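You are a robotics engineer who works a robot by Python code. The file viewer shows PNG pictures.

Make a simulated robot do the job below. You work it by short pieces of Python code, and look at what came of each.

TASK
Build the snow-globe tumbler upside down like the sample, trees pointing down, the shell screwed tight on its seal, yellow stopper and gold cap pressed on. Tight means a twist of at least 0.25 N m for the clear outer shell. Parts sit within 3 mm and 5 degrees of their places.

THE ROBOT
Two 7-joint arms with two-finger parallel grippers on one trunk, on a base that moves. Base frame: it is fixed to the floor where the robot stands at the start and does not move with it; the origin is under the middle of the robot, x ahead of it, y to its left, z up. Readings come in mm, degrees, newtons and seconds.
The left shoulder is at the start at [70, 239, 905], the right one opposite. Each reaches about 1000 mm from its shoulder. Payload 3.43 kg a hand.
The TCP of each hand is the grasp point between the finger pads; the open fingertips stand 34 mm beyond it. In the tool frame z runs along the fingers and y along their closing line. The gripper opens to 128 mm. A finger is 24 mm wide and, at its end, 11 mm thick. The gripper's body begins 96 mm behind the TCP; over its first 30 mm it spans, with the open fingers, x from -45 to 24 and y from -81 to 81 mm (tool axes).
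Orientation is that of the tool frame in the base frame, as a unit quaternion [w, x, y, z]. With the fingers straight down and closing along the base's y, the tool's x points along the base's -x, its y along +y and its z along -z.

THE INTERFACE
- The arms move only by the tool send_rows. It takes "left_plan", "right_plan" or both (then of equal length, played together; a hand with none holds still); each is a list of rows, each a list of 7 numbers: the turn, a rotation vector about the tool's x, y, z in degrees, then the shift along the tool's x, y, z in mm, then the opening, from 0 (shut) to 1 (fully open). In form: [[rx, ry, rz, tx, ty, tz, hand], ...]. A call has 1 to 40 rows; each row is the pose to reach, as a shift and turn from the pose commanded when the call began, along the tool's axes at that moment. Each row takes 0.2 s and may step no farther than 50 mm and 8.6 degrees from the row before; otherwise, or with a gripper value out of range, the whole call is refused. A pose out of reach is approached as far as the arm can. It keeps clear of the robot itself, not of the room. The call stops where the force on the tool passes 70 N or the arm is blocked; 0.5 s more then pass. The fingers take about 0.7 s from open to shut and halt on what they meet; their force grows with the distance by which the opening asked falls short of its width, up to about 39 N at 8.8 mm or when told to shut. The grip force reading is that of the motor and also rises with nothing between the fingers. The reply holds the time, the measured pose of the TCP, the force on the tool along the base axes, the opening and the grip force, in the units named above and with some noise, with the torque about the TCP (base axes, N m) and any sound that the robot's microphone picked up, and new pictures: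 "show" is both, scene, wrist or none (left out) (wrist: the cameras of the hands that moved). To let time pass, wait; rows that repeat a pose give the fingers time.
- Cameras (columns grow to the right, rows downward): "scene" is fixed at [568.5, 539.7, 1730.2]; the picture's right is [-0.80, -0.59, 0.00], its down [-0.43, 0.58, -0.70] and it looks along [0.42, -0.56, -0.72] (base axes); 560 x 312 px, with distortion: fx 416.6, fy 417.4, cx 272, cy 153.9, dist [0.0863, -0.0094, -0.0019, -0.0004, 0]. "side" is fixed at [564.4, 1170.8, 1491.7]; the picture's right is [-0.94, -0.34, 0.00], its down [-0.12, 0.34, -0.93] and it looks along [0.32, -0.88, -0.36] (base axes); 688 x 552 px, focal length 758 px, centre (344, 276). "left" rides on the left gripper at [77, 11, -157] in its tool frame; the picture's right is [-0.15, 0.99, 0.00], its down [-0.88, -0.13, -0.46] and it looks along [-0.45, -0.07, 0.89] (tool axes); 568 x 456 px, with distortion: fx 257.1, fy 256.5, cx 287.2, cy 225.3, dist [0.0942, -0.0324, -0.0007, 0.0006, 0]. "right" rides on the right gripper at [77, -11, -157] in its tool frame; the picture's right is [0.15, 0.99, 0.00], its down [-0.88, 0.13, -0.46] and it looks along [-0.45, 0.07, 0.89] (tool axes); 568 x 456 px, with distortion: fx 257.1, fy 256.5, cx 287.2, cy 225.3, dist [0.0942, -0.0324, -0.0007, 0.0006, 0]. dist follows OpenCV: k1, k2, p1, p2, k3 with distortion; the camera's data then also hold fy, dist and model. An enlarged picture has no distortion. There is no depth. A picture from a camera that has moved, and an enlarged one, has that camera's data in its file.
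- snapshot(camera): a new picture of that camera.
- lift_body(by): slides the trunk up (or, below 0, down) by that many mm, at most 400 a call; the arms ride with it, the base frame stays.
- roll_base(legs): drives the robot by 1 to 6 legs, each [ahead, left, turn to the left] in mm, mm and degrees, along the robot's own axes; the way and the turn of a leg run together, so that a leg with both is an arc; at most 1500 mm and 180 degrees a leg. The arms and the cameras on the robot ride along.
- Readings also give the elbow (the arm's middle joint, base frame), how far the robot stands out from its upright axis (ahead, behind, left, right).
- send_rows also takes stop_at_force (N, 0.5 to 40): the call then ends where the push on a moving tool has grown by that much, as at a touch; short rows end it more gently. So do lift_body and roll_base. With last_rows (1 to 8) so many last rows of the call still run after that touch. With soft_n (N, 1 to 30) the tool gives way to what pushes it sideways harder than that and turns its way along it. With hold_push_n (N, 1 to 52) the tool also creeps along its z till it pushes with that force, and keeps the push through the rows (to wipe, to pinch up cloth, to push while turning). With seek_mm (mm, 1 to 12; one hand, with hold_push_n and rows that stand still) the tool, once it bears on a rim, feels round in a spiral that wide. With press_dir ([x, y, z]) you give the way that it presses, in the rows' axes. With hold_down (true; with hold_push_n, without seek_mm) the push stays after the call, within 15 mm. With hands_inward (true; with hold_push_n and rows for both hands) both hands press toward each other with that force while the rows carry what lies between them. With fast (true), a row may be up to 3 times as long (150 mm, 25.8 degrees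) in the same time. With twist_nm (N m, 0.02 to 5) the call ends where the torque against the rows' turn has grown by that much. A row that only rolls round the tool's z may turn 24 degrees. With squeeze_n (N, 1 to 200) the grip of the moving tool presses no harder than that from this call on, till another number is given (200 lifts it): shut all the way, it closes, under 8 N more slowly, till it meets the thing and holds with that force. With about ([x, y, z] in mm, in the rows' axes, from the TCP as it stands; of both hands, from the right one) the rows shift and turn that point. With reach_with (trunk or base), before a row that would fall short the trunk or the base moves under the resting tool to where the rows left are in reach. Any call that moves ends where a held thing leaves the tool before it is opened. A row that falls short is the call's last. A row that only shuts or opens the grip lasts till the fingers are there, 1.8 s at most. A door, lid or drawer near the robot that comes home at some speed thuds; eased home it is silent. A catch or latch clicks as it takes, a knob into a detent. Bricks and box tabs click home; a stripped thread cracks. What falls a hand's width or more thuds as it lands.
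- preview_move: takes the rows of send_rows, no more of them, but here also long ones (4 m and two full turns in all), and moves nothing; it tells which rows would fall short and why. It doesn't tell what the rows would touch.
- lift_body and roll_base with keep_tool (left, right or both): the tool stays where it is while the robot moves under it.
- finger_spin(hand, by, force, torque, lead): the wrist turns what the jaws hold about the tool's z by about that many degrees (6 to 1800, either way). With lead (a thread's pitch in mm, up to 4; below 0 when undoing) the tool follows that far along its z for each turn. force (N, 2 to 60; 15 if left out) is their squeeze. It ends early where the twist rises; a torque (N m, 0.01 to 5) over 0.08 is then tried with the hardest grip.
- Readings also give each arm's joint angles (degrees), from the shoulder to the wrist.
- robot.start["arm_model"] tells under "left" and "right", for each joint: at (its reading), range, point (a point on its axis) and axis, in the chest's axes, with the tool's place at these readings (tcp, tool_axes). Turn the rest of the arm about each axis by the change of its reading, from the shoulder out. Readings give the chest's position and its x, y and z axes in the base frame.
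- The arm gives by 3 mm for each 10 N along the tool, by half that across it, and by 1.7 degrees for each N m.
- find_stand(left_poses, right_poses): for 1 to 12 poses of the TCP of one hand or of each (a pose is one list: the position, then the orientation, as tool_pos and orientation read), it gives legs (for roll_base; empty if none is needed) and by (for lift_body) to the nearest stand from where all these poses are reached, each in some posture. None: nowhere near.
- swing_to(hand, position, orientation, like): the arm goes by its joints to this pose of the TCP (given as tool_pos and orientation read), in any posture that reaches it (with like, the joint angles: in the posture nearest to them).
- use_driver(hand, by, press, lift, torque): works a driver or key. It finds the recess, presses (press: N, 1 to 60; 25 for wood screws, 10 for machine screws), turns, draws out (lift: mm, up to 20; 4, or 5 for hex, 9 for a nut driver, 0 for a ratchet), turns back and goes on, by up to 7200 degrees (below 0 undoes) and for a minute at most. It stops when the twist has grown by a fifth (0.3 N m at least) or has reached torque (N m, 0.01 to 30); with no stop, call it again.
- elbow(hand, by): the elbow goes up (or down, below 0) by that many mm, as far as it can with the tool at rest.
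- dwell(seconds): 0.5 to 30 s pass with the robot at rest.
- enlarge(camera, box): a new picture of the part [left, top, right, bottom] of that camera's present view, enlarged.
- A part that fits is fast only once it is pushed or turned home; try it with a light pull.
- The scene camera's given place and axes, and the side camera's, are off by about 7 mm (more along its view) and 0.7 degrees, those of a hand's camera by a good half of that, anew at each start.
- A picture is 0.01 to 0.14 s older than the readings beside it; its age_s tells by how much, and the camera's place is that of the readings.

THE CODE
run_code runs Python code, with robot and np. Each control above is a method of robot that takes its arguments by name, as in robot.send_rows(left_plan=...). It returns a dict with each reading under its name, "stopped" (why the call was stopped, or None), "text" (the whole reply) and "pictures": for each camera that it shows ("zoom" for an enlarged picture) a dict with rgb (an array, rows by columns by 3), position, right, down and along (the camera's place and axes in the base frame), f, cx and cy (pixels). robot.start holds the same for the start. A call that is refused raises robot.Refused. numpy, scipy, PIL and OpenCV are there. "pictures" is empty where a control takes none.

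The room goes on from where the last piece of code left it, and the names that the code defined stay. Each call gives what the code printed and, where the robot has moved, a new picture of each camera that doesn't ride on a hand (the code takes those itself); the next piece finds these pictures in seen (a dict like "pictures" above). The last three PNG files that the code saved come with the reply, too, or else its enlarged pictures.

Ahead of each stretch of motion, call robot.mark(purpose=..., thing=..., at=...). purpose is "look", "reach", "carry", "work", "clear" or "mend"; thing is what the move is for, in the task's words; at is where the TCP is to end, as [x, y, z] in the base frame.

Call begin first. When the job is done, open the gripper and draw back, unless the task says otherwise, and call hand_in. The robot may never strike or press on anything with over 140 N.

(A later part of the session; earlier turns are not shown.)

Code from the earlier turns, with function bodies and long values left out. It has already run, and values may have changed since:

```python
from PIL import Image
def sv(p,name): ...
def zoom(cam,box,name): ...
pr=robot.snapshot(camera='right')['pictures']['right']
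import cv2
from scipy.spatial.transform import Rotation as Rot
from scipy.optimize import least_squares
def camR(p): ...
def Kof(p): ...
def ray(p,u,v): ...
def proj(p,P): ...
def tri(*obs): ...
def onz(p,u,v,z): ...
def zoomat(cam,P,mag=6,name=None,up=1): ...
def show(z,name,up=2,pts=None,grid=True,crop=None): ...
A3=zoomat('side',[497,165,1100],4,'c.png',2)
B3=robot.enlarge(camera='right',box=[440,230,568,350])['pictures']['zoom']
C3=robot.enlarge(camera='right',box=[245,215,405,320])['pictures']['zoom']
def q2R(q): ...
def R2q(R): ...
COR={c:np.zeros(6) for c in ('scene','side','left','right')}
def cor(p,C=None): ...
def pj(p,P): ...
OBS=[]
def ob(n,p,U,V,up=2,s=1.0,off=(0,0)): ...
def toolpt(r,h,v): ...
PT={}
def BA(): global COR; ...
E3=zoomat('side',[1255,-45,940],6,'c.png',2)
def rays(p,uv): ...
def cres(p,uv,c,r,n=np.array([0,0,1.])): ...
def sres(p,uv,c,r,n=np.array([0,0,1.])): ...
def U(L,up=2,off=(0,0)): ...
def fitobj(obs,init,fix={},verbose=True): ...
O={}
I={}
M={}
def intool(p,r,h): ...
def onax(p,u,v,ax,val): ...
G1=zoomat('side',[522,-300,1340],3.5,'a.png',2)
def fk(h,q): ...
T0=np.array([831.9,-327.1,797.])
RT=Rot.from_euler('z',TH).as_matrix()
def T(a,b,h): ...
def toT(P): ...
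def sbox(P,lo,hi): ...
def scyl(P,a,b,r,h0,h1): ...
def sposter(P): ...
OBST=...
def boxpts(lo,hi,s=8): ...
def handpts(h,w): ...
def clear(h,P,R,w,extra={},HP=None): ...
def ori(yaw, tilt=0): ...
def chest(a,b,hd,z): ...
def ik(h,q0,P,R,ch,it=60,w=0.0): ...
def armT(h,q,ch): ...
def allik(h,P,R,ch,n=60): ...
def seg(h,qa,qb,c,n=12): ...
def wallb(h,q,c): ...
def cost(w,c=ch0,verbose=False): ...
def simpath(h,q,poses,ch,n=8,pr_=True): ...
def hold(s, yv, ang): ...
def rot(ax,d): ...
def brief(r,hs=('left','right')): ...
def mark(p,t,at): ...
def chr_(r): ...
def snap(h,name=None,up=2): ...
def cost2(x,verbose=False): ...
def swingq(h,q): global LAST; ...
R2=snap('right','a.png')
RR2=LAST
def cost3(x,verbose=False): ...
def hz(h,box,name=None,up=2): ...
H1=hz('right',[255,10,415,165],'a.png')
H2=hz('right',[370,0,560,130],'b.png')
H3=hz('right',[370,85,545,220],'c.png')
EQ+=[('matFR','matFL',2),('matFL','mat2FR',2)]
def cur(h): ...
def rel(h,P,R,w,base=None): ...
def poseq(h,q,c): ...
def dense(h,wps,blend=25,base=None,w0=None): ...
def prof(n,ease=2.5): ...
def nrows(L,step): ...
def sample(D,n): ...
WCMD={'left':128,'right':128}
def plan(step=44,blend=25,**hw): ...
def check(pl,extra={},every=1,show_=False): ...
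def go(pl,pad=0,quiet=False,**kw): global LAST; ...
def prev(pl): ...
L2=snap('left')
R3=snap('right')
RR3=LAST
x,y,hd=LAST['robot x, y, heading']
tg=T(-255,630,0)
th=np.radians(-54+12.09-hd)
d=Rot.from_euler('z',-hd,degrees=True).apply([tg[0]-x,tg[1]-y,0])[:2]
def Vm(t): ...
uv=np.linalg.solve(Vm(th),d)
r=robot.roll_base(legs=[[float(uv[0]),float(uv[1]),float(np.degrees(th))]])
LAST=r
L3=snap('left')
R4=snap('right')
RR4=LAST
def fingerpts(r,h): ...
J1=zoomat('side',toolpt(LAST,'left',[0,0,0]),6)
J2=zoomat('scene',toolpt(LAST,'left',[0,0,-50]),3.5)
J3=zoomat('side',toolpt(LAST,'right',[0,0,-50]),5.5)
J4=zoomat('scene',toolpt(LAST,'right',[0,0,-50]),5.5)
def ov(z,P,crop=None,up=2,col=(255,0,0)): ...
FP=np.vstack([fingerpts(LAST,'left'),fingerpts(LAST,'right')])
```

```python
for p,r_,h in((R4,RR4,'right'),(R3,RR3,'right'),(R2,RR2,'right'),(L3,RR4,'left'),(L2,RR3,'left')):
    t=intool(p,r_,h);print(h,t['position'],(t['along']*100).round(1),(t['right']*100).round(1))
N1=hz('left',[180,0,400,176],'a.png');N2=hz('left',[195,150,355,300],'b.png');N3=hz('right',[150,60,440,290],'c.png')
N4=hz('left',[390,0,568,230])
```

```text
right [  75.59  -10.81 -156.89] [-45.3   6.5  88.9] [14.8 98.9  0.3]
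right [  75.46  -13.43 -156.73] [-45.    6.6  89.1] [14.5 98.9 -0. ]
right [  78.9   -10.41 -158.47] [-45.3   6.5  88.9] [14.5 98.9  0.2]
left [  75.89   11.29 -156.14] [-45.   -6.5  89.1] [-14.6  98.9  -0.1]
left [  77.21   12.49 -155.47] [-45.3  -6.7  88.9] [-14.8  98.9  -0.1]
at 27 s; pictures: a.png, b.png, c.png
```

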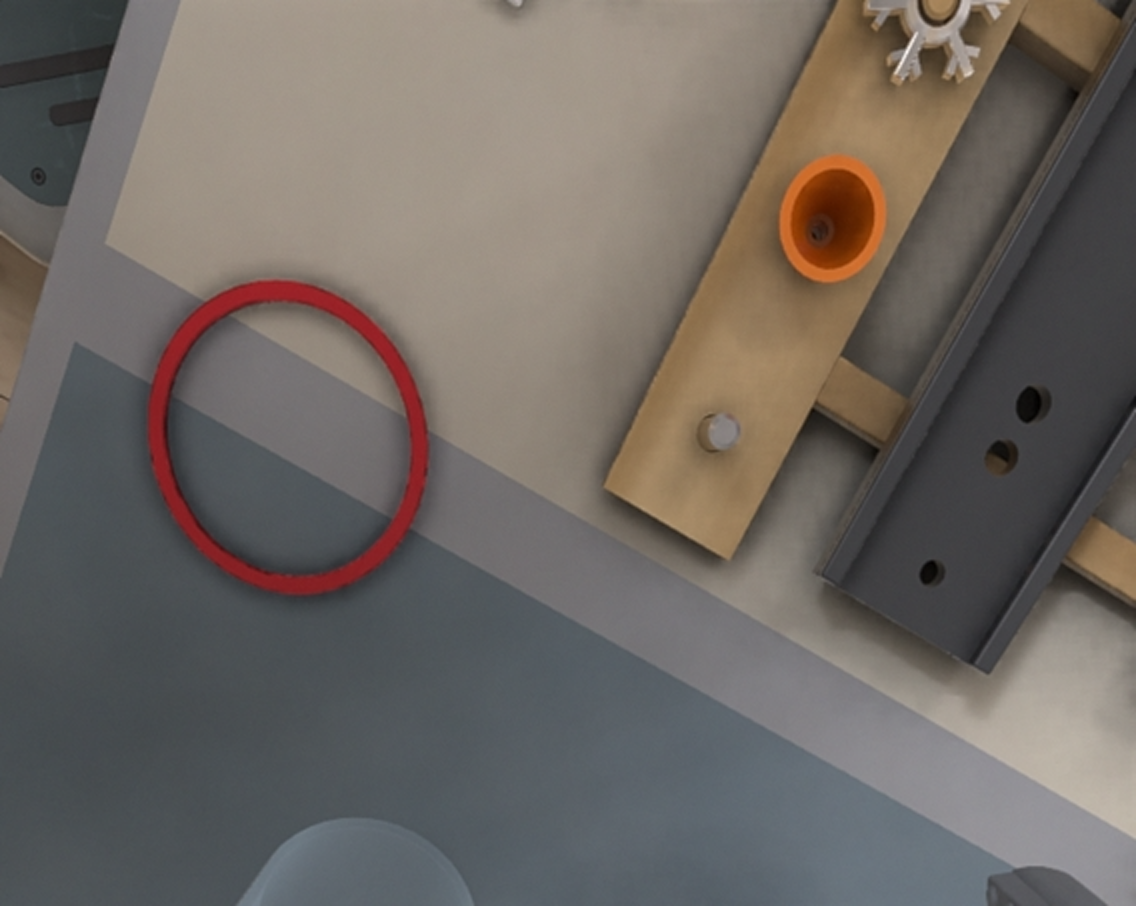

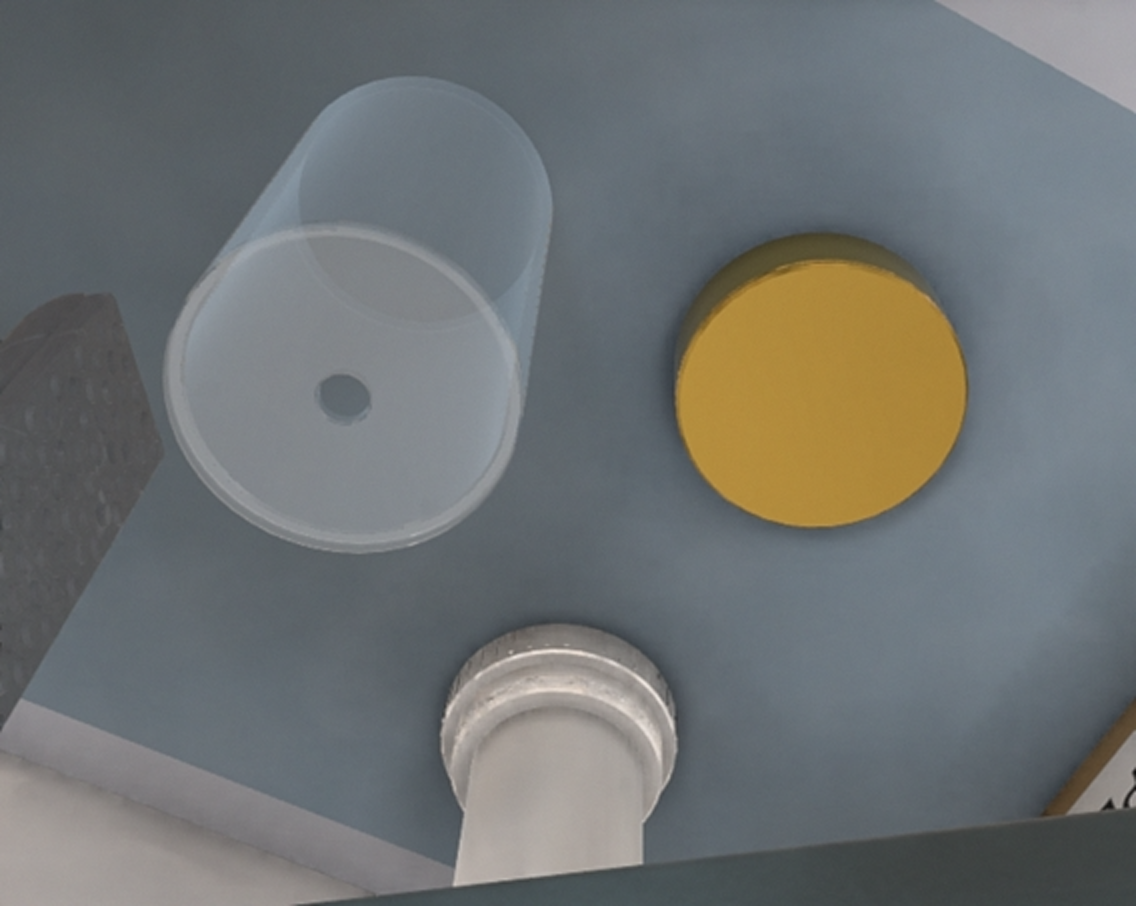

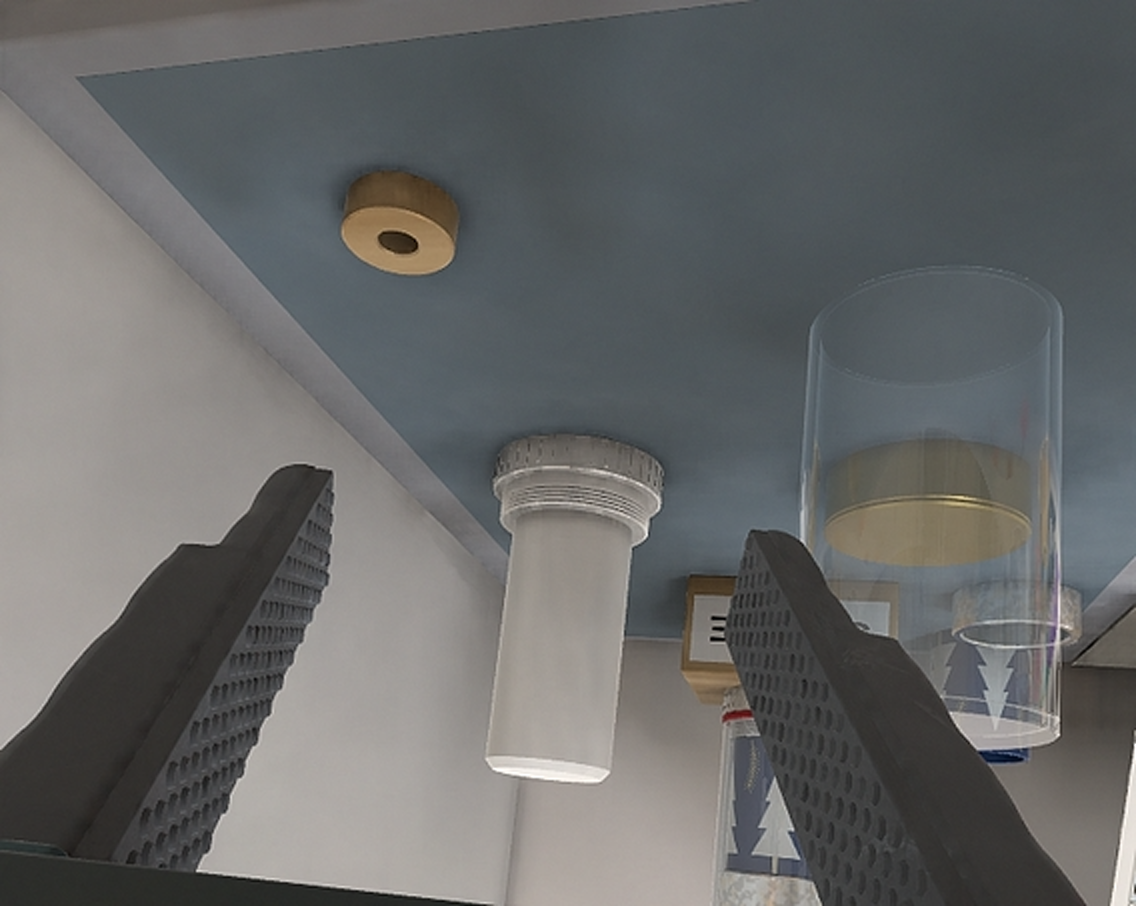

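```python
MOUNT={}
for h,s in(('left',-1),('right',1)):
    Rm=np.array([[s*.1466,.9892,0],[-.881,s*.1306,-.455],[-.451,s*.0662,.890]]);U_,_,V=np.linalg.svd(Rm);MOUNT[h]=(np.array([77,-s*11.4,-157.]),U_@V)
POSES={};DP={}
def regpose(r,h):
    pid=(h,r['clock']);POSES[pid]=(np.array(r[h+'_tool_pos']),q2R(r[h+'_orientation']),r[h+'_grip_width']);DP.setdefault(pid,np.zeros(6));return pid
def rv(v): return cv2.Rodrigues(np.radians(np.array(v,float)))[0]
def tpose(pid,D=None):
    P,R,w=POSES[pid];d=(D or DP).get(pid,np.zeros(6));return P+d[:3],rv(d[3:])@R
def cor(p,C=None,D=None):
    c=(C or COR)[p['cam']];q=dict(p)
    if p['cam'] in MOUNT:
        P,Rt=tpose(p['pid'],D);m,Rm=MOUNT[p['cam']];pos=P+Rt@m;R=Rm@Rt.T
    else:
        U_,_,Vt=np.linalg.svd(camR(p));R=U_@Vt;pos=np.array(p['position'])
    q['position']=pos+R.T@c[:3];q['right'],q['down'],q['along']=rv(c[3:])@R;return q
for L,r_,h in(([pr,B3,C3],robot.start,'right'),([R2,H1,H2,H3],RR2,'right'),([R3],RR3,'right'),([R4,N3],RR4,'right'),([L3,N1,N2,N4],RR4,'left')):
    for p in L: p['pid']=regpose(r_,h)
TOB=[]
def tob(n,pid,p,U_,V,up=2,s=1.,off=(0,0)): TOB.append((n,pid,p,(U_+.5)/up-.5+off[0],(V+.5)/up-.5+off[1],s))
TP=np.array([24.5,50,28,-103,6,17,-80.])
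def tpt(n,w,t):
    if n[0]=='s': return np.array([n[1]*t[0],np.sign(n[2])*t[abs(n[2])],t[3]])
    if n[0]=='c': return np.array([n[1]*t[4],n[2]*(w/2+t[5]),t[6]])
    return np.array(n[1],float)
pL=regpose(RR4,'left');pR=regpose(RR4,'right')
for k,uv_ in zip((1,2,-2,-1),[(397,755),(480,743),(681,716),(762,705)]): tob(('s',1,k),pL,J2,uv_[0],uv_[1]-504)
for k,uv_ in zip((-1,-2,2,1),[(123,690),(311,664),(777,611),(996,591)]): tob(('s',1,k),pL,L3,*uv_)
for k,uv_ in zip((-1,-2,2,1),[(187,587),(382,603),(801,650),(969,672)]): tob(('s',1,k),pR,R4,*uv_)
for n,uv_ in((('s',-1,1),(577,949)),(('s',-1,2),(643,887)),(('c',-1,1),(535,1030)),(('c',1,1),(559,1083))): tob(n,pR,J4,uv_[0],uv_[1]-700,off=(0,50))
tob(('c',-1,1),pR,J3,742,232,off=(0,150));tob(('c',1,1),pR,J3,787,300,off=(0,150))
tob(('c',-1,1),regpose(robot.start,'left'),A3,1162,339);tob(('c',1,1),regpose(robot.start,'left'),A3,1256,350)
tob(('c',-1,1),regpose(robot.start,'right'),G1,1106,728);tob(('c',1,1),regpose(robot.start,'right'),G1,1164,731)
for p,h,s,d in((J1,'left',1,(-10,-4)),(J1,'left',-1,(-4,-1)),(J2,'left',1,(-6,-2)),(J2,'left',-1,(-1,-2)),(J3,'right',1,(-3,-1)),(J3,'right',-1,(-5,-3)),(J4,'right',1,(-3,-1)),(J4,'right',-1,(-4,-3))):
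    v=(0,s*(RR4[h+'_grip_width']/2+5),34);u=pj(cor(p),toolpt(RR4,h,v))[0]+np.array(d)/2;tob(('k',v),regpose(RR4,h),p,*u,up=1,s=2)
tob(('k',(12,-40.5,34)),pR,N3,330,466,s=3);tob(('k',(12,40.5,34)),pR,N3,750,528,s=3);tob(('k',(12,-64.5,34)),pL,N2,112,290,s=4);tob(('k',(-12,-64.5,34)),pL,N2,166,452,s=4);tob(('k',(12,64.5,34)),pL,N1,988,872,s=4)
for n,L in dict(matFL=[(N1,76,342)],mat2FR=[(N1,105,243)],bl1=[(N1,933,573)],shellhole=[(N2,342,400),(J2,706,1063-504)],matFR=[(N3,76,77)],wood=[(N3,398,241)]).items():
    for p,U_,V in L: ob(n,p,U_,V)
for n,L in dict(pu1=[(L3,855,267)],pu2=[(L3,1030,33)],stop=[(L3,821,357)],po1=[(L3,952,349),(R4,933,467)],po2=[(L3,972,326),(R4,957,468)],po4=[(L3,1094,430)],po3=[(R4,887,577)]).items():
    for p,U_,V in L: ob(n,p,U_,V,s=.6)
def BA(verbose=True):
    global TP
    names=sorted({o[0] for o in OBS});cams=list(COR);pids=sorted({o[1]['pid'] for o in OBS if 'pid' in o[1]}|{o[1] for o in TOB})
    for n in names:
        if n not in PT: PT[n]=tri(*[(cor(p),u,v) for m,p,u,v,s in OBS if m==n])[0]
    x0=np.r_[np.concatenate([COR[c] for c in cams]),TP,np.concatenate([DP[p] for p in pids]),np.concatenate([PT[n] for n in names])];k0=31+6*len(pids)
    def un(x): return {c:x[6*i:6*i+6] for i,c in enumerate(cams)},x[24:31],{p:x[31+6*i:37+6*i] for i,p in enumerate(pids)},{n:x[k0+3*i:k0+3+3*i] for i,n in enumerate(names)}
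    def f(x):
        C,t,D,P=un(x);r=[];cc={}
        def g(p):
            if id(p) not in cc: cc[id(p)]=cor(p,C,D)
            return cc[id(p)]
        for n,p,u,v,s in OBS: r+=list((pj(g(p),P[n])[0]-[u,v])/s*2)
        for n,pid,p,u,v,s in TOB:
            X,R=tpose(pid,D);r+=list((pj(g(p),X+R@tpt(n,POSES[pid][2],t))[0]-[u,v])/s*2)
        for a,b,k in EQ: r.append((P[a][k]-P[b][k])/0.2)
        for c in cams: r+=list(C[c]/(np.array([5,5,9,.5,.5,.5]) if c in('scene','side') else np.array([2.5,2.5,3.5,.3,.3,.3])))
        for p in pids: r+=list(D[p]/[.35,.35,.35,.08,.08,.08])
        return np.array(r)
    so=least_squares(f,x0,loss='soft_l1',f_scale=2,x_scale='jac',max_nfev=25);C,TP,D,P=un(so.x);COR.update(C);PT.update(P);DP.update(D)
    n=len(OBS)+len(TOB);r=so.fun[:2*n].reshape(-1,2);lab=[(o[0],o[1]['cam']) for o in OBS]+[(o[0],o[2]['cam']) for o in TOB]
    if verbose:
        print('rms',np.sqrt(np.mean(r**2)).round(2),'worst',[(lab[i],r[i].round(1)) for i in np.argsort(-np.abs(r).max(1))[:4]]);print('TP',TP)
        for c in cams: print(c,COR[c])
        for p in pids: print(p,DP[p])
BA()
for n in('matFR','matFL','wood','stop','shellhole','pocorner','potop','la1'): print(n,PT[n],toT(PT[n]))
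```

```text
rms 7.98 worst [(('po4', 'left'), array([119.9, -41.9])), (('po4', 'right'), array([-12.7, -29.5])), (('po4', 'scene'), array([ 18.5, -26.5])), (('pocorner', 'right'), array([ 4. , -1.3]))]
TP [  23.14   53.41   29.3  -104.33    6.54   19.02  -89.08]
scene [ -2.06   1.35 -12.04   0.03  -0.27   0.19]
side [-2.34  5.86  2.4  -0.05  0.37 -0.25]
left [ 0.91  1.67  6.42 -0.   -0.17 -0.1 ]
right [ 0.48  0.56 -0.74 -0.02 -0.06 -0.09]
('left', 0.0) [-0.12 -0.04  0.12  0.01 -0.01  0.01]
('left', 26.7) [ 0.13  0.11  0.29  0.06 -0.05 -0.  ]
('right', 0.0) [-0.04 -0.28 -0.13 -0.05  0.08  0.04]
('right', 13.4) [ 0.08 -0.07 -0.46 -0.04  0.05 -0.03]
('right', 26.7) [-0.05  0.24  0.15 -0.06 -0.07 -0.11]
matFR [ 836.93 -300.27  798.89] [10.53 25.18  1.89]
matFL [768.05  22.21 798.73] [ 10.73 354.93   1.73]
wood [ 879.91 -224.57  810.53] [68.42 90.2  13.53]
stop [1118.78  113.1   812.1 ] [372.72 370.35  15.1 ]
shellhole [925.29 -62.38 927.55] [146.76 239.28 130.55]
pocorner [1153.85  126.84  804.78] [409.88 376.44   7.78]
potop [1300.34  157.47 1065.42] [559.55 375.71 268.42]
la1 [1194.58   -0.09  852.23] [423.12 243.79  55.23]
at 27 s; pictures: none, as the robot has not moved
```

```python
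OBS[:]=[o for o in OBS if not(o[0]=='po4' and o[1]['cam']=='left')];del PT['po4']
BA()
T0[2]=round(PT['matFL'][2]/2+PT['matFR'][2]/2,1);print('table z',T0[2])
O['cup']+=[(N3,U([(512,540),(633,555),(489,740),(612,750)]),None,'rc'),(N3,U([(580,433)]),'z0','rf'),(N2,U([(558,623)]),'z0','rf'),(N2,U([(440,742),(678,740)]),'zf','rf'),(N2,U([(456,870),(643,850)]),None,'rc')]
O['shell']+=[(N3,U([(807,360),(800,500),(1064,340),(1062,560)]),None,'r'),(N3,U([(955,266)]),'z0','r'),(N2,U([(163,380),(360,554),(521,410),(240,515),(470,515)]),'zt','r'),(N2,U([(415,75),(553,205)]),'z0','r')]
O['cap']+=[(N2,U([(675,395),(968,390),(820,528)]),'zt','r'),(N2,U([(820,232)]),'z0','r')]
O['seal']+=[(N1,U([(148,425),(280,280),(300,596)]),'zt','r'),(N1,U([(429,450)]),'z0','r'),(H2,U([(696,400),(795,487)]),'zt','r'),(H2,U([(977,320),(880,233)]),'z0','r')]
O['sleeve']+=[(H1,U([(366,570),(420,636),(462,590),(405,524)]),'zt','r'),(H1,U([(474,458),(537,515)]),'z0','r')]
O['ring']+=[(H1,U([(567,475),(630,546),(689,482),(625,414)]),'zt','r'),(H1,U([(650,395),(704,462)]),'z0','r')]
MT={}
for k in O:
    M[k]=fitobj(O[k],I[k],verbose=False);MT[k]=toT([M[k]['x'],M[k]['y'],0])[:2];print(k,MT[k],{n:round(v-(T0[2] if n[0]=='z' else 0),1) for n,v in M[k].items() if n not in 'xy'})
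for n in('wood','stop','shellhole','pocorner','potop','la1'): print(n,toT(PT[n]))
print('block',toT(onz(cor(H1),*U([(407,444)])[0],T0[2]+60)),toT(onz(cor(H1),*U([(581,367)])[0],T0[2]+60)))
o,d=ray(cor(N3),*U([(514,840)])[0]);o2,d2=ray(cor(E3),*U([(205,330)])[0]);t=np.linalg.solve(np.c_[d[:2],-d2[:2]],(o2-o)[:2]);print('room corner',toT(o+d*t[0]))
```

```text
rms 0.62 worst [(('pocorner', 'right'), array([ 3.9, -1.3])), (('stop', 'left'), array([0.9, 2.2])), (('la2', 'side'), array([-0.1, -2.2])), (('po2', 'right'), array([-2.1,  0.4]))]
TP [  22.99   53.36   29.28 -104.16    6.54   19.16  -89.1 ]
scene [ -1.97   0.94 -12.55   0.05  -0.26   0.2 ]
side [-2.01  6.    2.45 -0.06  0.38 -0.26]
left [ 0.97  1.85  6.69 -0.08 -0.15 -0.14]
right [ 0.41  0.62 -0.44 -0.01 -0.1  -0.09]
('left', 0.0) [-0.17 -0.04  0.13  0.01 -0.02  0.01]
('left', 26.7) [ 0.23  0.04  0.28  0.1  -0.02 -0.04]
('right', 0.0) [-0.04 -0.3  -0.13 -0.05  0.07  0.05]
('right', 13.4) [ 0.04  0.05 -0.52 -0.02  0.04 -0.03]
('right', 26.7) [-0.05  0.2   0.18 -0.03 -0.06 -0.09]
table z 799.1
cup [259.67 100.04] {'zt': np.float64(141.5), 'rt': 23.8, 'zc': np.float64(137.4), 'rc': 27.0, 'zn': np.float64(30.5), 'rn': 33.5, 'zf': np.float64(16.3), 'rf': 38.2, 'z0': np.float64(1.2)}
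shell [146.68 239.71] {'zt': np.float64(128.2), 'z0': np.float64(0.6), 'r': 37.4}
cap [268.88 249.19] {'zt': np.float64(26.4), 'z0': np.float64(0.8), 'r': 41.1}
ring [444.74 314.07] {'zt': np.float64(23.5), 'z0': np.float64(1.9), 'r': 33.4, 'ri': 27.6}
sleeve [546.79 309.9 ] {'zt': np.float64(80.7), 'z0': np.float64(2.0), 'r': 30.3, 'ri': 26.6}
seal [ 71.76 359.31] {'zt': np.float64(3.6), 'z0': np.float64(0.6), 'r': 38.5, 'ri': 34.0}
sample [478.1 189.4] {'zt': np.float64(221.7), 'rcap': 41.0, 'zcb': np.float64(195.6), 'rs': 37.4, 'zrb': np.float64(171.2), 'rr': 32.7, 'rsl': 30.5, 'zsb': np.float64(91.0), 'zseal': np.float64(76.7), 'rse': 38.5, 'z0': np.float64(60.8), 'rf': 38.3}
wood [68.43 90.51 11.68]
stop [372.52 370.8   13.36]
shellhole [146.69 239.78 128.79]
pocorner [409.68 376.99   6.11]
potop [559.21 376.24 266.55]
la1 [422.93 244.42  53.56]
block [532.67 249.47  60.  ] [423.49 250.15  60.  ]
room corner [626.9  -17.58 163.4 ]
at 27 s; pictures: none, as the robot has not moved
```

```python
T0[2]=799.8
def sposter(P):
    u=np.array([149.5,0,260.5]);L=np.linalg.norm(u);u/=L;n=np.array([u[2],0,-u[0]]);Q=P-[409.7,376,5]
    return sbox(np.c_[Q@u,Q[:,1],Q@n],[0,0,0],[L,900,6])
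OBST.update(poster=sposter,sample=lambda P:scyl(P,478.1,189.4,41,60,221),block=lambda P:sbox(P,[423,129,0],[533,250,60]),back=lambda P:625-P[:,0],wall=lambda P:P[:,1]+16,mold=lambda P:sbox(P,[150,395,0],[400,850,45]))
def handpts(h,w):
    L=[boxpts([-25,-65,-140],[25,65,-96]),boxpts([-46,-22,-135],[-24,22,-96])]
    for s in(1,-1):
        for (z0,z1,t,hw) in((0,34,11,12),(-82,0,16,13),(-112,-82,19,15)):
            y=sorted([s*w/2,s*(w/2+t)]);L.append(boxpts([-hw,y[0],z0],[hw,y[1],z1]))
    th=np.linspace(0,2*np.pi,24)
    for z,r in((-145,35),(-170,38),(-200,42),(-236,52),(-265,42)): L.append(np.c_[r*np.cos(th),r*np.sin(th),z+0*th])
    m,Rm=MOUNT[h];L.append(m+(boxpts([-14,-14,-28],[14,14,2])+COR[h][:3])@Rm)
    return np.vstack(L)
def part(k,r,h): return {k:(lambda P,a=MT[k][0],b=MT[k][1]:scyl(P,a,b,r,0,h))}
PARTS={**part('shell',37.5,128),**part('cap',41,26),**part('ring',33,22),**part('cup',27,141)}
def snap(h,name=None,up=2):
    p=robot.snapshot(camera=h)['pictures'][h];p['cam']=h;p['pid']=regpose(LAST,h)
    if name: show(p,name,up)
    return p
def hzat(h,P,mag=3):
    p=cor(snap(h));u,v=proj(p,P)[0];w,hh=568/mag,456/mag;l=min(max(u-w/2,0),568-w);t=min(max(v-hh/2,0),456-hh)
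    z=hz(h,[l,t,l+w,t+hh]);z['pid']=p['pid'];return z
def circ(c,r,n=40,ax=None):
    t=np.linspace(0,2*np.pi,n,endpoint=False);X=np.c_[r*np.cos(t),r*np.sin(t),0*t]
    if ax is not None: X=Rot.align_vectors([ax],[[0,0,1]])[0].apply(X)
    return X+c
def tile(name,*ims):
    H=max(i.shape[0] for i in ims);Image.fromarray(np.hstack([np.pad(i,((0,H-i.shape[0]),(0,4),(0,0))) for i in ims])).save(name)
Ps=T(*MT['seal'],34.8)
p1=plan(left=[(Ps+[0,0,70],ori(-30),95),(Ps+[0,0,10],None,95)]);check(p1,PARTS);prev(p1)
mark('reach','seal',Ps);r=go(p1)
z=hzat('left',T(*MT['seal'],3),2.6);z2=zoomat('side',T(*MT['seal'],15),6)
X=np.vstack([circ(T(*MT['seal'],3),38.5),fingerpts(LAST,'left')])
tile('a.png',ov(z,X,up=1,col=(0,255,0)),ov(z2,X,up=1,col=(0,255,0)))
```

```text
left 8 rows; q [  79.   28. -117.  124. -118.   70.  -52.] err 0.0 elbow [347. 505. 414.] min elbow b 504 {'table': 10.8, 'mold': 35.2, 'shell': 47.8}
hands apart 85.5
every row is in reach
left off target (T) [-1.7  1.5  1.5] [ 0.15  0.07 -0.15]
t 29.5 stopped: None
left T [ 70.  360.8  46.3] F [0.2, -0.1, -0.9] M [0.03, -0.02, -0.01] w 95.1 0.1 q [  78.   28. -117.  124. -118.   70.  -52.] elb [347. 511. 411.]
   left joints allow a turn about the tool's z of : [140.0, -250.0]
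at 29 s; pictures: scene, side, a.png
```

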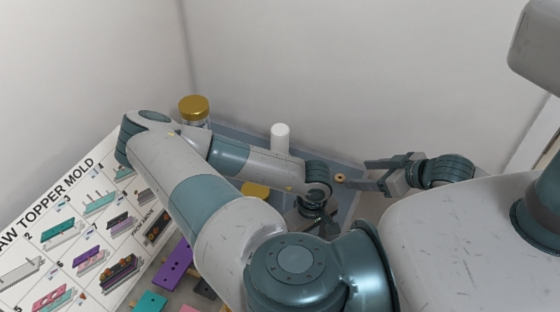

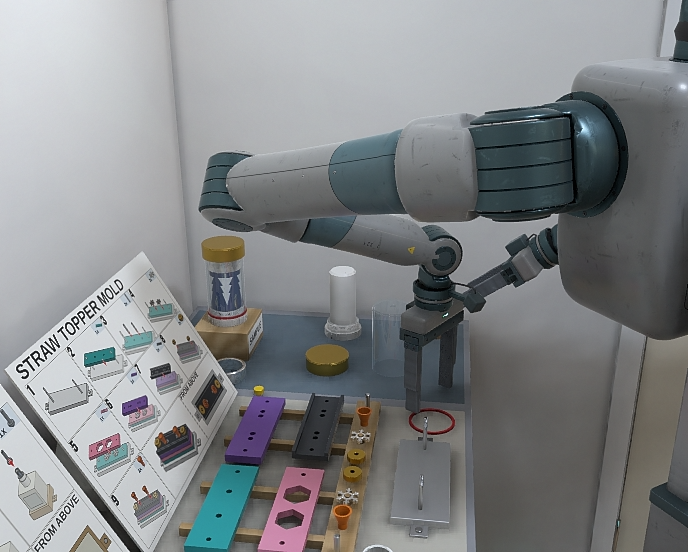

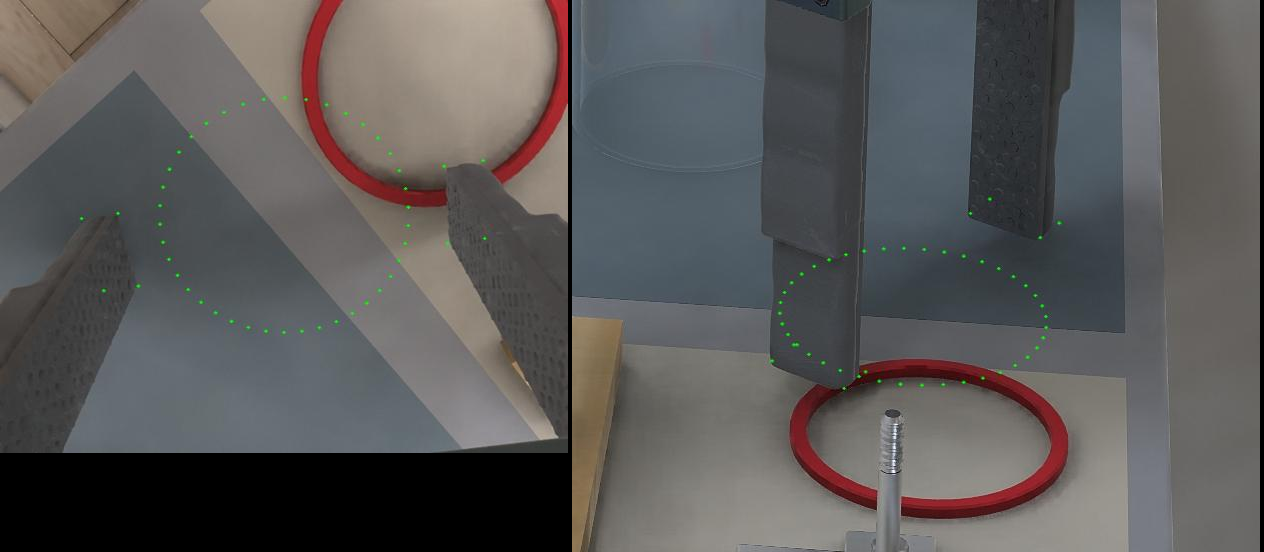

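```python
print(r['text'])
from scipy.ndimage import map_coordinates,gaussian_filter
def redmask(z):
    a=z['rgb'].astype(float);return (a[...,0]-a[...,1])/(a.sum(2)+30)
def fitseal(pics,c0,thr=.2,free=False):
    data=[]
    for z in pics:
        m=(redmask(z)>thr);q=cor(z);v,u=np.nonzero(m);uv=np.c_[u,v].astype(float);data.append((q,uv[::max(1,len(uv)//1500)]))
    def f(x):
        n=np.array([x[3],x[4],1.]) if free else np.array([0,0,1.]);n/=np.linalg.norm(n)
        return np.concatenate([cres(q,uv,x[:3],36.2,n) for q,uv in data])
    x=np.r_[c0,0,0] if free else np.array(c0)
    for thr2 in(40,16):
        n=np.array([x[3],x[4],1.]) if free else np.array([0,0,1.])
        data=[(q,uv[np.abs(cres(q,uv,x[:3],36.2,n/np.linalg.norm(n)))<thr2]) for q,uv in data];x=least_squares(f,x).x
    print('seal',toT(x[:3]),np.degrees(x[3:]),[len(d[1]) for d in data]);return x
g=onz(cor(z2),357,437,T0[2]+2)
z=hzat('left',g,2.0);zr=hzat('right',g,3);x=fitseal([z,z2],g);MT['seal']=toT(x)[:2]
X=np.vstack([circ(T(*MT['seal'],3),38.5),circ(T(*MT['shell'],0),37.5),circ(T(*MT['cap'],25.5),41),circ(T(*MT['cup'],140.8),23.8,16),circ(T(*MT['ring'],22.7),33),PT['stop']])
z3=zoomat('side',T(250,250,50),2.2)
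tile('a.png',ov(z,X,up=1,col=(0,255,0)),ov(z3,X,up=1,col=(0,255,0)))
```

```text
clock: 29.5
left_tool_pos: [824.8, 40.4, 846.1]
left_orientation: [-0.001, 0.157, 0.988, 0.001]
left_force: [0.2, -0.1, -0.9]
left_torque: [0.03, -0.02, -0.01]
left_grip_width: 95.1
left_finger_force: 0.1
left_joint angles: [78.1, 28.1, -116.8, 124.2, -118.4, 70.5, -52.5]
left_elbow: [1064.5, 244.9, 1210.7]
right_tool_pos: [789.7, -167.8, 941.4]
right_orientation: [0.434, 0.063, 0.898, -0.029]
right_force: [-0.1, -0.5, 0.5]
right_torque: [0.02, -0.01, 0.01]
right_grip_width: 80.2
right_finger_force: 0.0
right_joint angles: [20.8, 33.9, -48.6, 133.6, 15.3, -70.4, 31.7]
right_elbow: [310.1, -253.0, 968.1]
left joints allow a turn about the tool's z of: [140.0, -250.0]
trunk travel left (down, up): [-786.0, 154.0]
robot x, y, heading: [451.9, 233.4, -42.1]
stands out: [577.0, 299.0, 494.0, 542.0]
chest position: [453.1, 232.2, 1305.4]
chest axes: [[0.7428, -0.6696, -0.0033], [0.6696, 0.7428, 0.0002], [0.0023, -0.0024, 1.0]]
seal [ 64.82 420.94   0.75] [] [1255, 1558]
at 29 s; pictures: a.png
```

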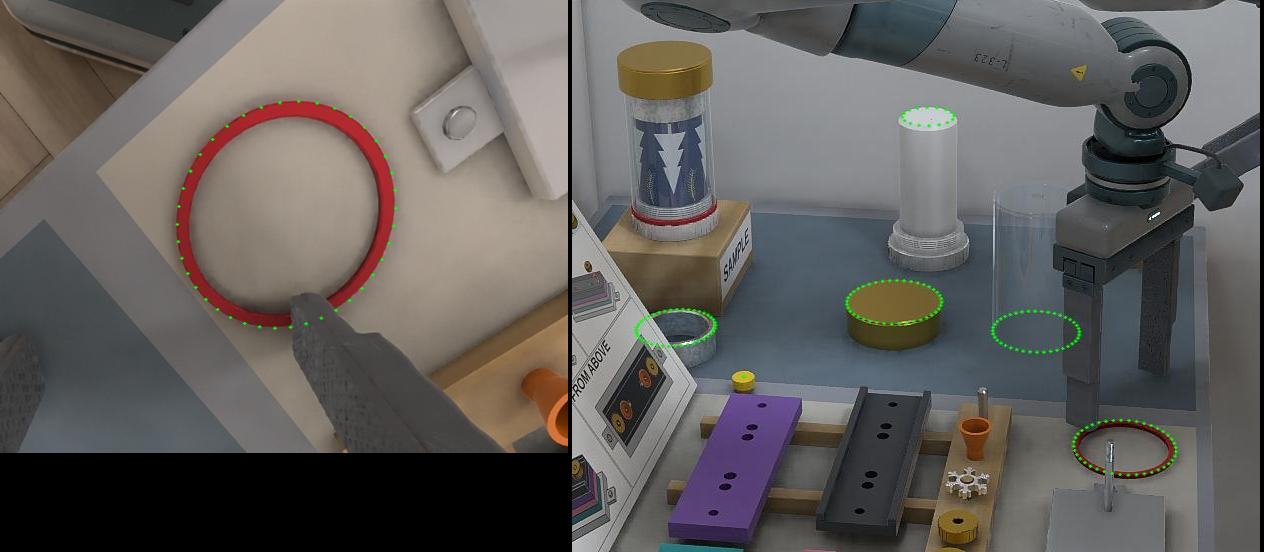

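```python
def prof(n,ease=3.0):
    v=np.minimum(1,np.minimum(np.arange(1,n+1)/ease,(np.arange(n,0,-1)-.6)/(ease+.6)));return np.cumsum(v)/v.sum(),v.max()/v.sum()
print('tab',toT(onz(cor(z),412,107,T0[2]+3)),toT(onz(cor(z),442,171,T0[2]+3)))
Ps=T(*MT['seal'],34.3)
p1=plan(left=[(cur('left')[0]+[0,0,10],None,95),(Ps+[0,0,24],ori(-50),93),(Ps+[0,0,5],None,93)],step=25,blend=7);check(p1,PARTS);prev(p1)
mark('reach','seal',Ps);r=go(p1)
g=T(*MT['seal'],1.5)
z=hzat('left',g,2.6);z2=zoomat('side',g+[0,0,15],6);x=fitseal([z,z2],g)
X=np.vstack([circ(T(*MT['seal'],3),38.5),fingerpts(LAST,'left')])
tile('a.png',ov(z,X,up=1,col=(0,255,0)),ov(z2,X,up=1,col=(0,255,0)))
```

```text
tab [ 59.52 473.13   3.  ] [ 83.37 472.31   3.  ]
left 9 rows; q [  78.   31. -123.  132. -126.   70.  -65.] err 0.0 elbow [355. 526. 411.] min elbow b 508 {'table': 5.3, 'mold': 28.9, 'pins': 28.9, 'shell': 59.1}
hands apart 87.8
every row is in reach
left off target (T) [ 1.2  0.3 -1. ] [0.   0.   0.46]
t 31.6 stopped: None
left T [ 66.  421.2  38.3] F [0.2, 0.4, 0.0] M [0.0, 0.0, 0.01] w 95.1 0.0 q [  78.   31. -124.  132. -126.   70.  -64.] elb [355. 528. 413.]
   left joints allow a turn about the tool's z of : [120.0, -270.0]
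seal [ 64.53 421.73   1.27] [] [1547, 1702]
at 32 s; pictures: scene, side, a.png
```

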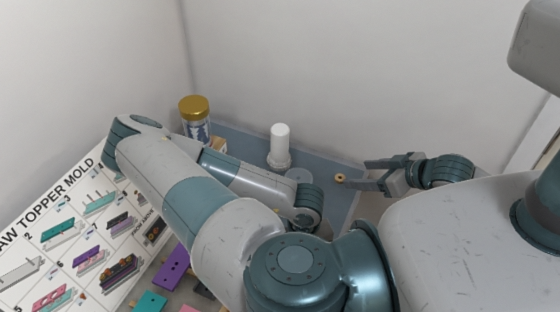

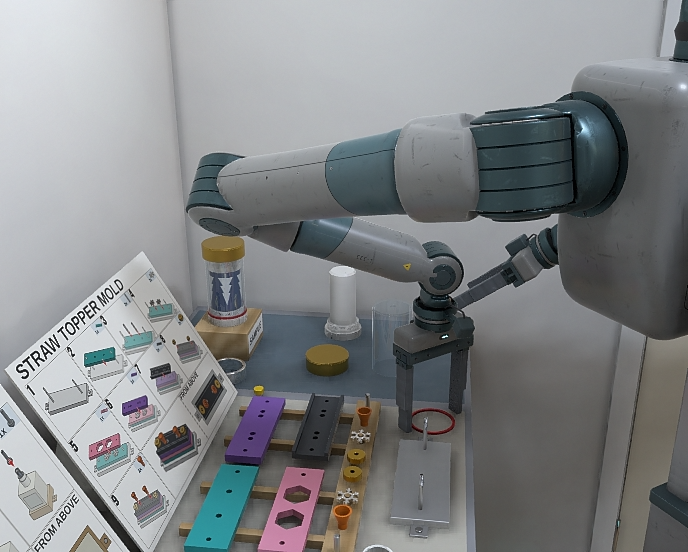

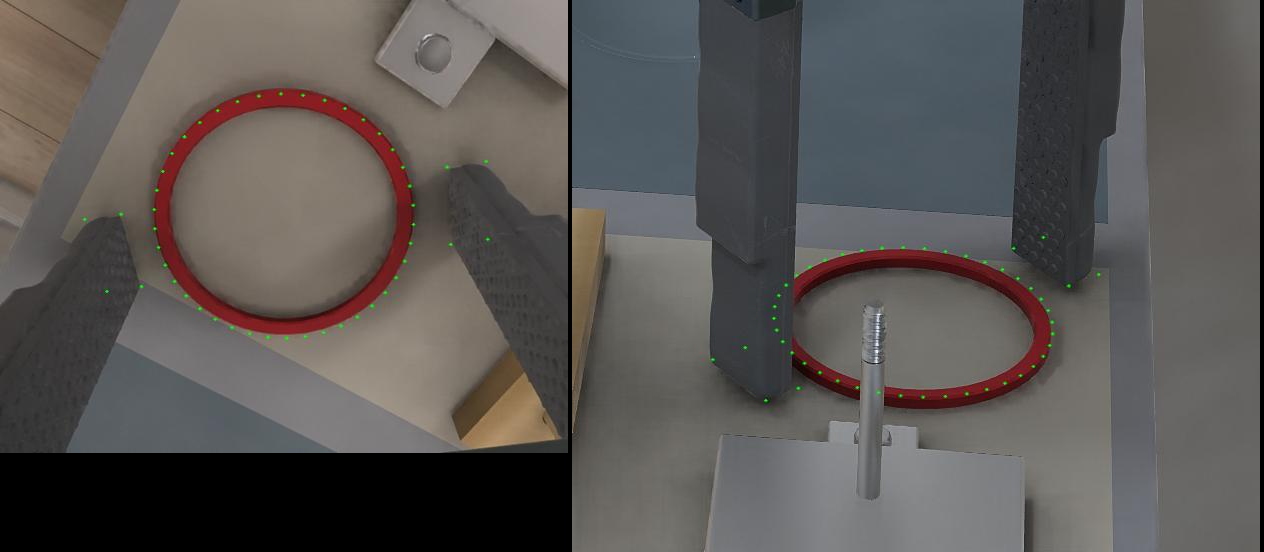

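```python
def nudge(h,dT,w=None,n=2,rotT=None,pad=0,quiet=False,**kw):
    global LAST
    P0,R0=cur(h);d=R0.T@RT@np.array(dT,float);w=WCMD[h] if w is None else w;a=np.zeros(3) if rotT is None else R0.T@RT@np.array(rotT,float)
    rows=[[*map(float,a*t),*map(float,d*t),w/128] for t in list(np.arange(1,n+1)/n)+[1]*pad]
    r=robot.send_rows(**{h+'_plan':rows},**kw);LAST=r;WCMD[h]=w
    if not quiet: brief(r,[h])
    return r
def grip(h,w,**kw): return nudge(h,[0,0,0],w,n=1,**kw)
r=nudge('left',[-1.2,.4,-4.0],w=86,n=3,stop_at_force=4)
r=grip('left',0,squeeze_n=10)
z=hzat('left',g,2.6);z2=zoomat('side',g+[0,0,15],6);x=fitseal([z,z2],g)
print('in tool',cur('left')[1].T@(x-cur('left')[0]))
tile('a.png',z['rgb'],z2['rgb'])
```

```text
t 32.6 stopped: None
left T [ 65.  418.7  34.2] F [-0.5, 0.2, 0.4] M [-0.01, 0.04, -0.01] w 86.0 0.1 q [  78.   30. -124.  132. -126.   69.  -65.] elb [355. 526. 408.]
   left joints allow a turn about the tool's z of : [120.0, -270.0]
t 33.5 stopped: None
left T [ 65.  418.9  34.2] F [-0.4, -0.3, 1.5] M [0.01, 0.01, 0.0] w 76.1 7.3 q [  78.   30. -124.  132. -126.   70.  -65.] elb [357. 526. 408.]
   left_mean force : [-0.07, 0.05, 0.72]
   right_mean force : [0.03, -0.26, -0.07]
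   left joints allow a turn about the tool's z of : [120.0, -270.0]
seal [ 64.56 419.17   0.05] [] [1578, 1744]
in tool [ 0.45 -0.04 34.16]
at 34 s; pictures: scene, side, a.png
```

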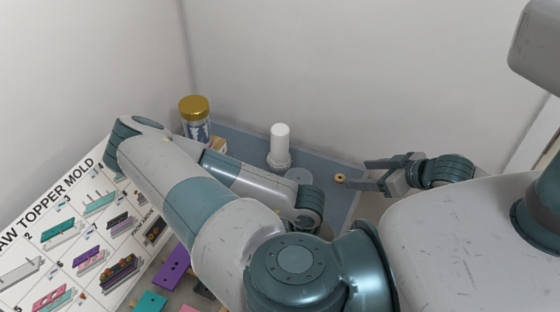

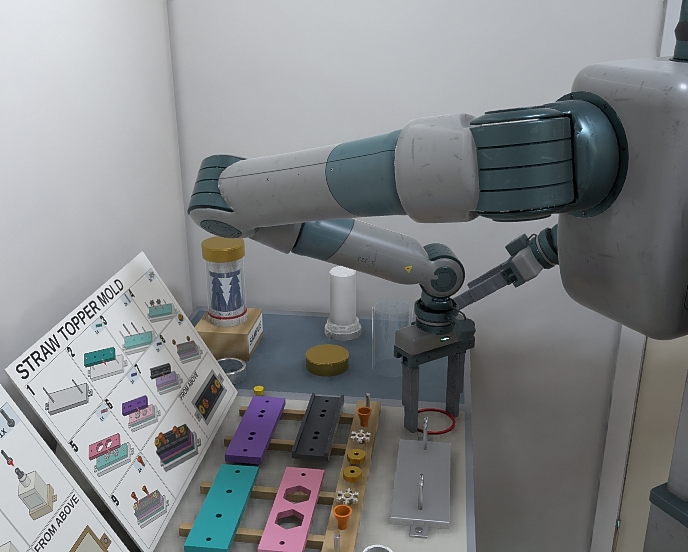

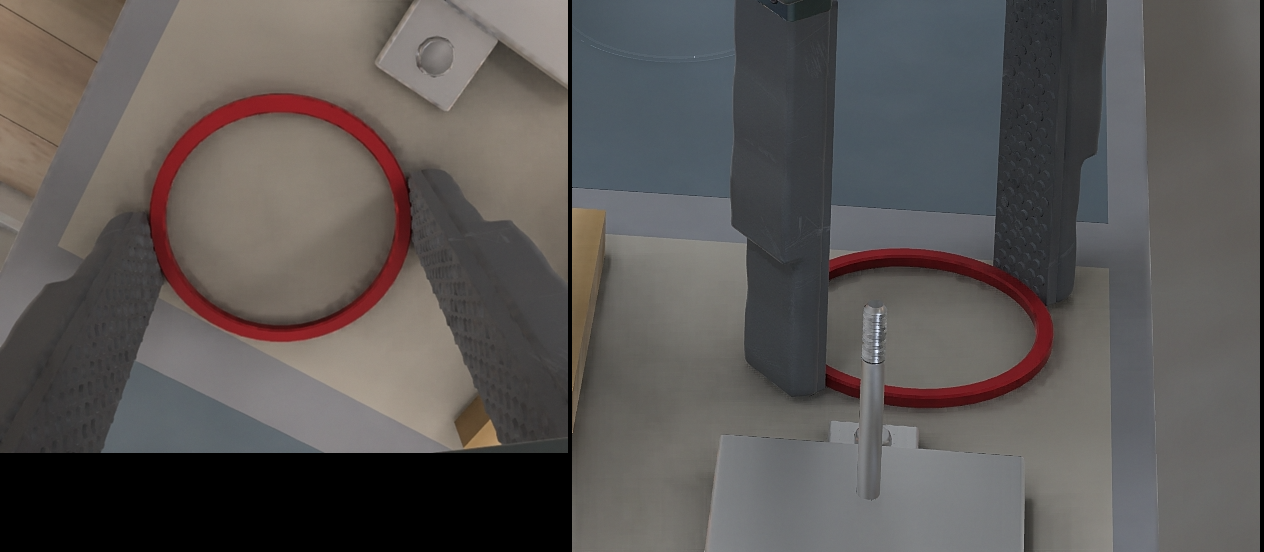

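```python
def picpose(p):
    m,Rm=MOUNT[p['cam']];U_,_,V=np.linalg.svd(camR(p));Rt=(U_@V).T@Rm;return np.array(p['position'])-Rt@m,Rt
for p in (pr,R2,R3,R4,snap('right'),L3,z):
    P,R=picpose(p);P2,R2_,_=POSES[p['pid']];print(p['pid'],toT(P),toT(P2),np.degrees(Rot.from_matrix(R@R2_.T).as_rotvec()))
q=cor(z2);v,u=np.nonzero(redmask(z2)>.2);uv_=np.c_[u,v].astype(float)
print(toT(np.r_[least_squares(lambda x:cres(q,uv_,np.r_[x,T0[2]+1.5],36.2),g[:2]).x,801.3]))
```

```text
('right', 0.0) [-298.54   90.46  403.91] [-296.76   91.79  401.3 ] [-0.05  0.06  0.04]
('right', 13.4) [ 91.59 221.13 708.31] [ 93.7 222.1 708.1] [ 0.14 -0.1  -0.03]
('right', 23.4) [-219.71  454.68  140.85] [-221.56  456.22  139.9 ] [ 0.05  0.08 -0.05]
('right', 26.7) [ -6.05 165.49 140.4 ] [ -7.2  165.48 138.9 ] [-0.14 -0.15 -0.04]
('right', 33.5) [ -8.17 165.17 141.48] [ -7.98 164.72 141.8 ] [-0.05 -0.06 -0.11]
('left', 26.7) [171.   323.7  270.26] [170.33 324.42 271.2 ] [ 0.08 -0.01  0.05]
('left', 33.5) [ 64.56 421.47  33.86] [ 64.98 418.88  34.2 ] [-0.01 -0.12 -0.12]
[ 64.47 421.58   1.5 ]
at 34 s; pictures: none, as the robot has not moved
```

```python
def avgpose(a,b,t=.5): return a[0]+(b[0]-a[0])*t, Rot.from_rotvec(Rot.from_matrix(b[1]@a[1].T).as_rotvec()*t).as_matrix()@a[1]
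for p in (pr,R2,R4,L3): POSES[p['pid']]=(*avgpose(POSES[p['pid']],picpose(p)),POSES[p['pid']][2])
p=snap('right');POSES[pR]=(*avgpose(POSES[pR],avgpose(POSES[p['pid']],picpose(p))),POSES[pR][2])
import inspect
SIGP=np.array([.7,.7,.7,.07,.07,.07])
def BA(verbose=True):
    global TP
    names=sorted({o[0] for o in OBS});cams=list(COR);pids=sorted({o[1]['pid'] for o in OBS if 'pid' in o[1]}|{o[1] for o in TOB})
    for n in names:
        if n not in PT: PT[n]=tri(*[(cor(p),u,v) for m,p,u,v,s in OBS if m==n])[0]
    x0=np.r_[np.concatenate([COR[c] for c in cams]),TP,np.concatenate([DP[p] for p in pids]),np.concatenate([PT[n] for n in names])];k0=31+6*len(pids)
    def un(x): return {c:x[6*i:6*i+6] for i,c in enumerate(cams)},x[24:31],{p:x[31+6*i:37+6*i] for i,p in enumerate(pids)},{n:x[k0+3*i:k0+3+3*i] for i,n in enumerate(names)}
    def f(x):
        C,t,D,P=un(x);r=[];cc={}
        def g(p):
            if id(p) not in cc: cc[id(p)]=cor(p,C,D)
            return cc[id(p)]
        for n,p,u,v,s in OBS: r+=list((pj(g(p),P[n])[0]-[u,v])/s*2)
        for n,pid,p,u,v,s in TOB:
            X,R=tpose(pid,D);r+=list((pj(g(p),X+R@tpt(n,POSES[pid][2],t))[0]-[u,v])/s*2)
        for a,b,k in EQ: r.append((P[a][k]-P[b][k])/0.2)
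        for c in cams: r+=list(C[c]/(np.array([5,5,9,.5,.5,.5]) if c in('scene','side') else np.array([2.5,2.5,4.5,.3,.3,.3])))
        for p in pids: r+=list(D[p]/SIGP)
        return np.array(r)
    so=least_squares(f,x0,loss='soft_l1',f_scale=2,x_scale='jac',max_nfev=25);C,TP,D,P=un(so.x);COR.update(C);PT.update(P);DP.update(D)
    n=len(OBS)+len(TOB);r=so.fun[:2*n].reshape(-1,2);print('rms',np.sqrt(np.mean(r**2)).round(2))
    for p in pids: print(p,DP[p])
def refit(ks):
    for k in ks:
        M[k]=fitobj(O[k],I[k],verbose=False);MT[k]=toT([M[k]['x'],M[k]['y'],0])[:2];print(k,MT[k],{n:round(float(v-T0[2]),1) for n,v in M[k].items() if n[0]=='z'})
BA();refit(['cup','shell','cap','ring','sleeve']);print(toT(PT['matFL']),toT(PT['stop']))
def rd(h): return np.array(LAST[h+'_tool_pos']),q2R(LAST[h+'_orientation'])
def meas(h):
    p=robot.snapshot(camera=h)['pictures'][h];p['cam']=h;return avgpose(rd(h),picpose(p))
EST={'right':tpose(pR),'left':(T(64.7,421.3,34.1),avgpose(meas('left'),(0,ori(-50)),.3)[1])}
def cur(h): return EST[h]
def regpose(r,h):
    pid=(h,r['clock'])
    POSES[pid]=(*EST[h],r[h+'_grip_width']);DP.setdefault(pid,np.zeros(6));return pid
def send(rows,**kw):
    global LAST
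    r=robot.send_rows(**{h+'_plan':v for h,v in rows.items()},**kw);LAST=r
    free=not r['stopped'] and not any(k in kw for k in('soft_n','hold_push_n','twist_nm','about')) and not any('short' in k or 'touch' in k for k in r)
    for h,v in rows.items():
        d=np.array(v[-1]);P,R=EST[h];pred=(P+R@d[3:6],R@rv(d[:3]));m=meas(h);WCMD[h]=d[6]*128
        big=np.linalg.norm(d[3:6])+6*np.linalg.norm(d[:3])>60
        if not free or np.linalg.norm(pred[0]-m[0])>3.5: EST[h]=m
        else: EST[h]=avgpose(pred,m,.3 if big else .1)
    return r
def go(pl,pad=0,quiet=False,**kw):
    n=len(next(iter(pl.values())))
    if pad: pl={h:ps+[ps[-1]]*pad for h,ps in pl.items()};n+=pad
    for i in range(0,n,40):
        r=send({h:[rel(h,*p) for p in ps[i:i+40]] for h,ps in pl.items()},**kw)
        if r['stopped']: break
    if not quiet:
        brief(r,list(pl))
        for h in pl: print(h,'est',toT(EST[h][0]),'meas',toT(meas(h)[0]))
    return r
def nudge(h,dT,w=None,n=2,rotT=None,pad=0,quiet=False,**kw):
    P0,R0=cur(h);d=R0.T@RT@np.array(dT,float);w=WCMD[h] if w is None else w;a=np.zeros(3) if rotT is None else R0.T@RT@np.array(rotT,float)
    r=send({h:[[*map(float,a*t),*map(float,d*t),float(w/128)] for t in list(np.arange(1,n+1)/n)+[1]*pad]},**kw)
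    if not quiet: brief(r,[h]);print(h,'est',toT(EST[h][0]))
    return r
def fingerpts(r,h):
    w=r[h+'_grip_width']/2;P,R=EST[h]
    return np.array([P+R@[x,s*(w+t),34] for s in(1,-1) for x in(-12,12) for t in(0,10)])
cu=MT['cup'];P0=cur('left')[0]
p1=plan(left=[(P0+[0,0,150],ori(-45),0),(T(150,290,215),ori(-28),0),(T(*cu,212),ori(-10),0),(T(*cu,187),None,0)],step=40,blend=18);check(p1,PARTS);prev(p1)
mark('carry','seal',T(*cu,51));r=go(p1)
g=cur('left')[0]+cur('left')[1]@[0,0,33]
z=hzat('left',g,2.6);z2=zoomat('side',g,6);zr=hzat('right',g,4);x=fitseal([z,z2,zr],g,free=True);print('in tool',cur('left')[1].T@(x[:3]-cur('left')[0]))
X=np.vstack([circ(np.array([M['cup']['x'],M['cup']['y'],M['cup']['zt']]),23.8,24),fingerpts(LAST,'left')]);G=(0,255,0)
tile('a.png',ov(z,X,up=1,col=G),ov(z2,X,up=1,col=G,crop=(100,50,588,502)),ov(zr,X,up=1,col=G))
```

```text
rms 0.59
('left', 0.0) [-0.37 -0.21  0.69  0.01 -0.01  0.  ]
('left', 26.7) [-0.19 -0.02  1.66  0.07 -0.01 -0.03]
('right', 0.0) [ 0.43 -0.39 -0.64 -0.03  0.03  0.03]
('right', 13.4) [ 0.27  0.02 -0.88 -0.02  0.01 -0.02]
('right', 26.7) [-0.13  0.51 -0.3  -0.03 -0.01 -0.04]
cup [259.52 100.01] {'zt': 142.2, 'zc': 138.0, 'zn': 31.3, 'zf': 17.1, 'z0': 2.0}
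shell [146.59 239.54] {'zt': 128.7, 'z0': 1.1}
cap [268.77 249.04] {'zt': 27.1, 'z0': 1.5}
ring [444.44 314.09] {'zt': 24.4, 'z0': 2.8}
sleeve [546.37 309.99] {'zt': 81.6, 'z0': 3.1}
[ 10.81 355.1    0.36] [372.27 370.75  14.12]
left 17 rows; q [  91.   16. -107.   67.  -82.   75.  -87.] err 0.0 elbow [299. 425. 507.] min elbow b 425 {'wall': 47.7, 'table': 13.1, 'mold': 35.8, 'pins': 33.4, 'shell': 46.6, 'cup': 16.4}
hands apart 103.8
every row is in reach
t 37.5 stopped: None
left T [259.6  98.9 188.3] F [-0.4, 0.3, -0.3] M [0.02, -0.04, 0.03] w 76.1 7.0 q [  91.   17. -106.   68.  -83.   76.  -86.] elb [301. 431. 505.]
   left joints allow a turn about the tool's z of : [80.0, -260.0]
left est [259.64  99.89 187.29] meas [259.91  99.6  187.97]
seal [259.05  99.58 154.32] [ 2.47 -0.04] [1556, 1551, 1423]
in tool [ 0.54 -0.41 32.97]
at 38 s; pictures: scene, side, a.png
```

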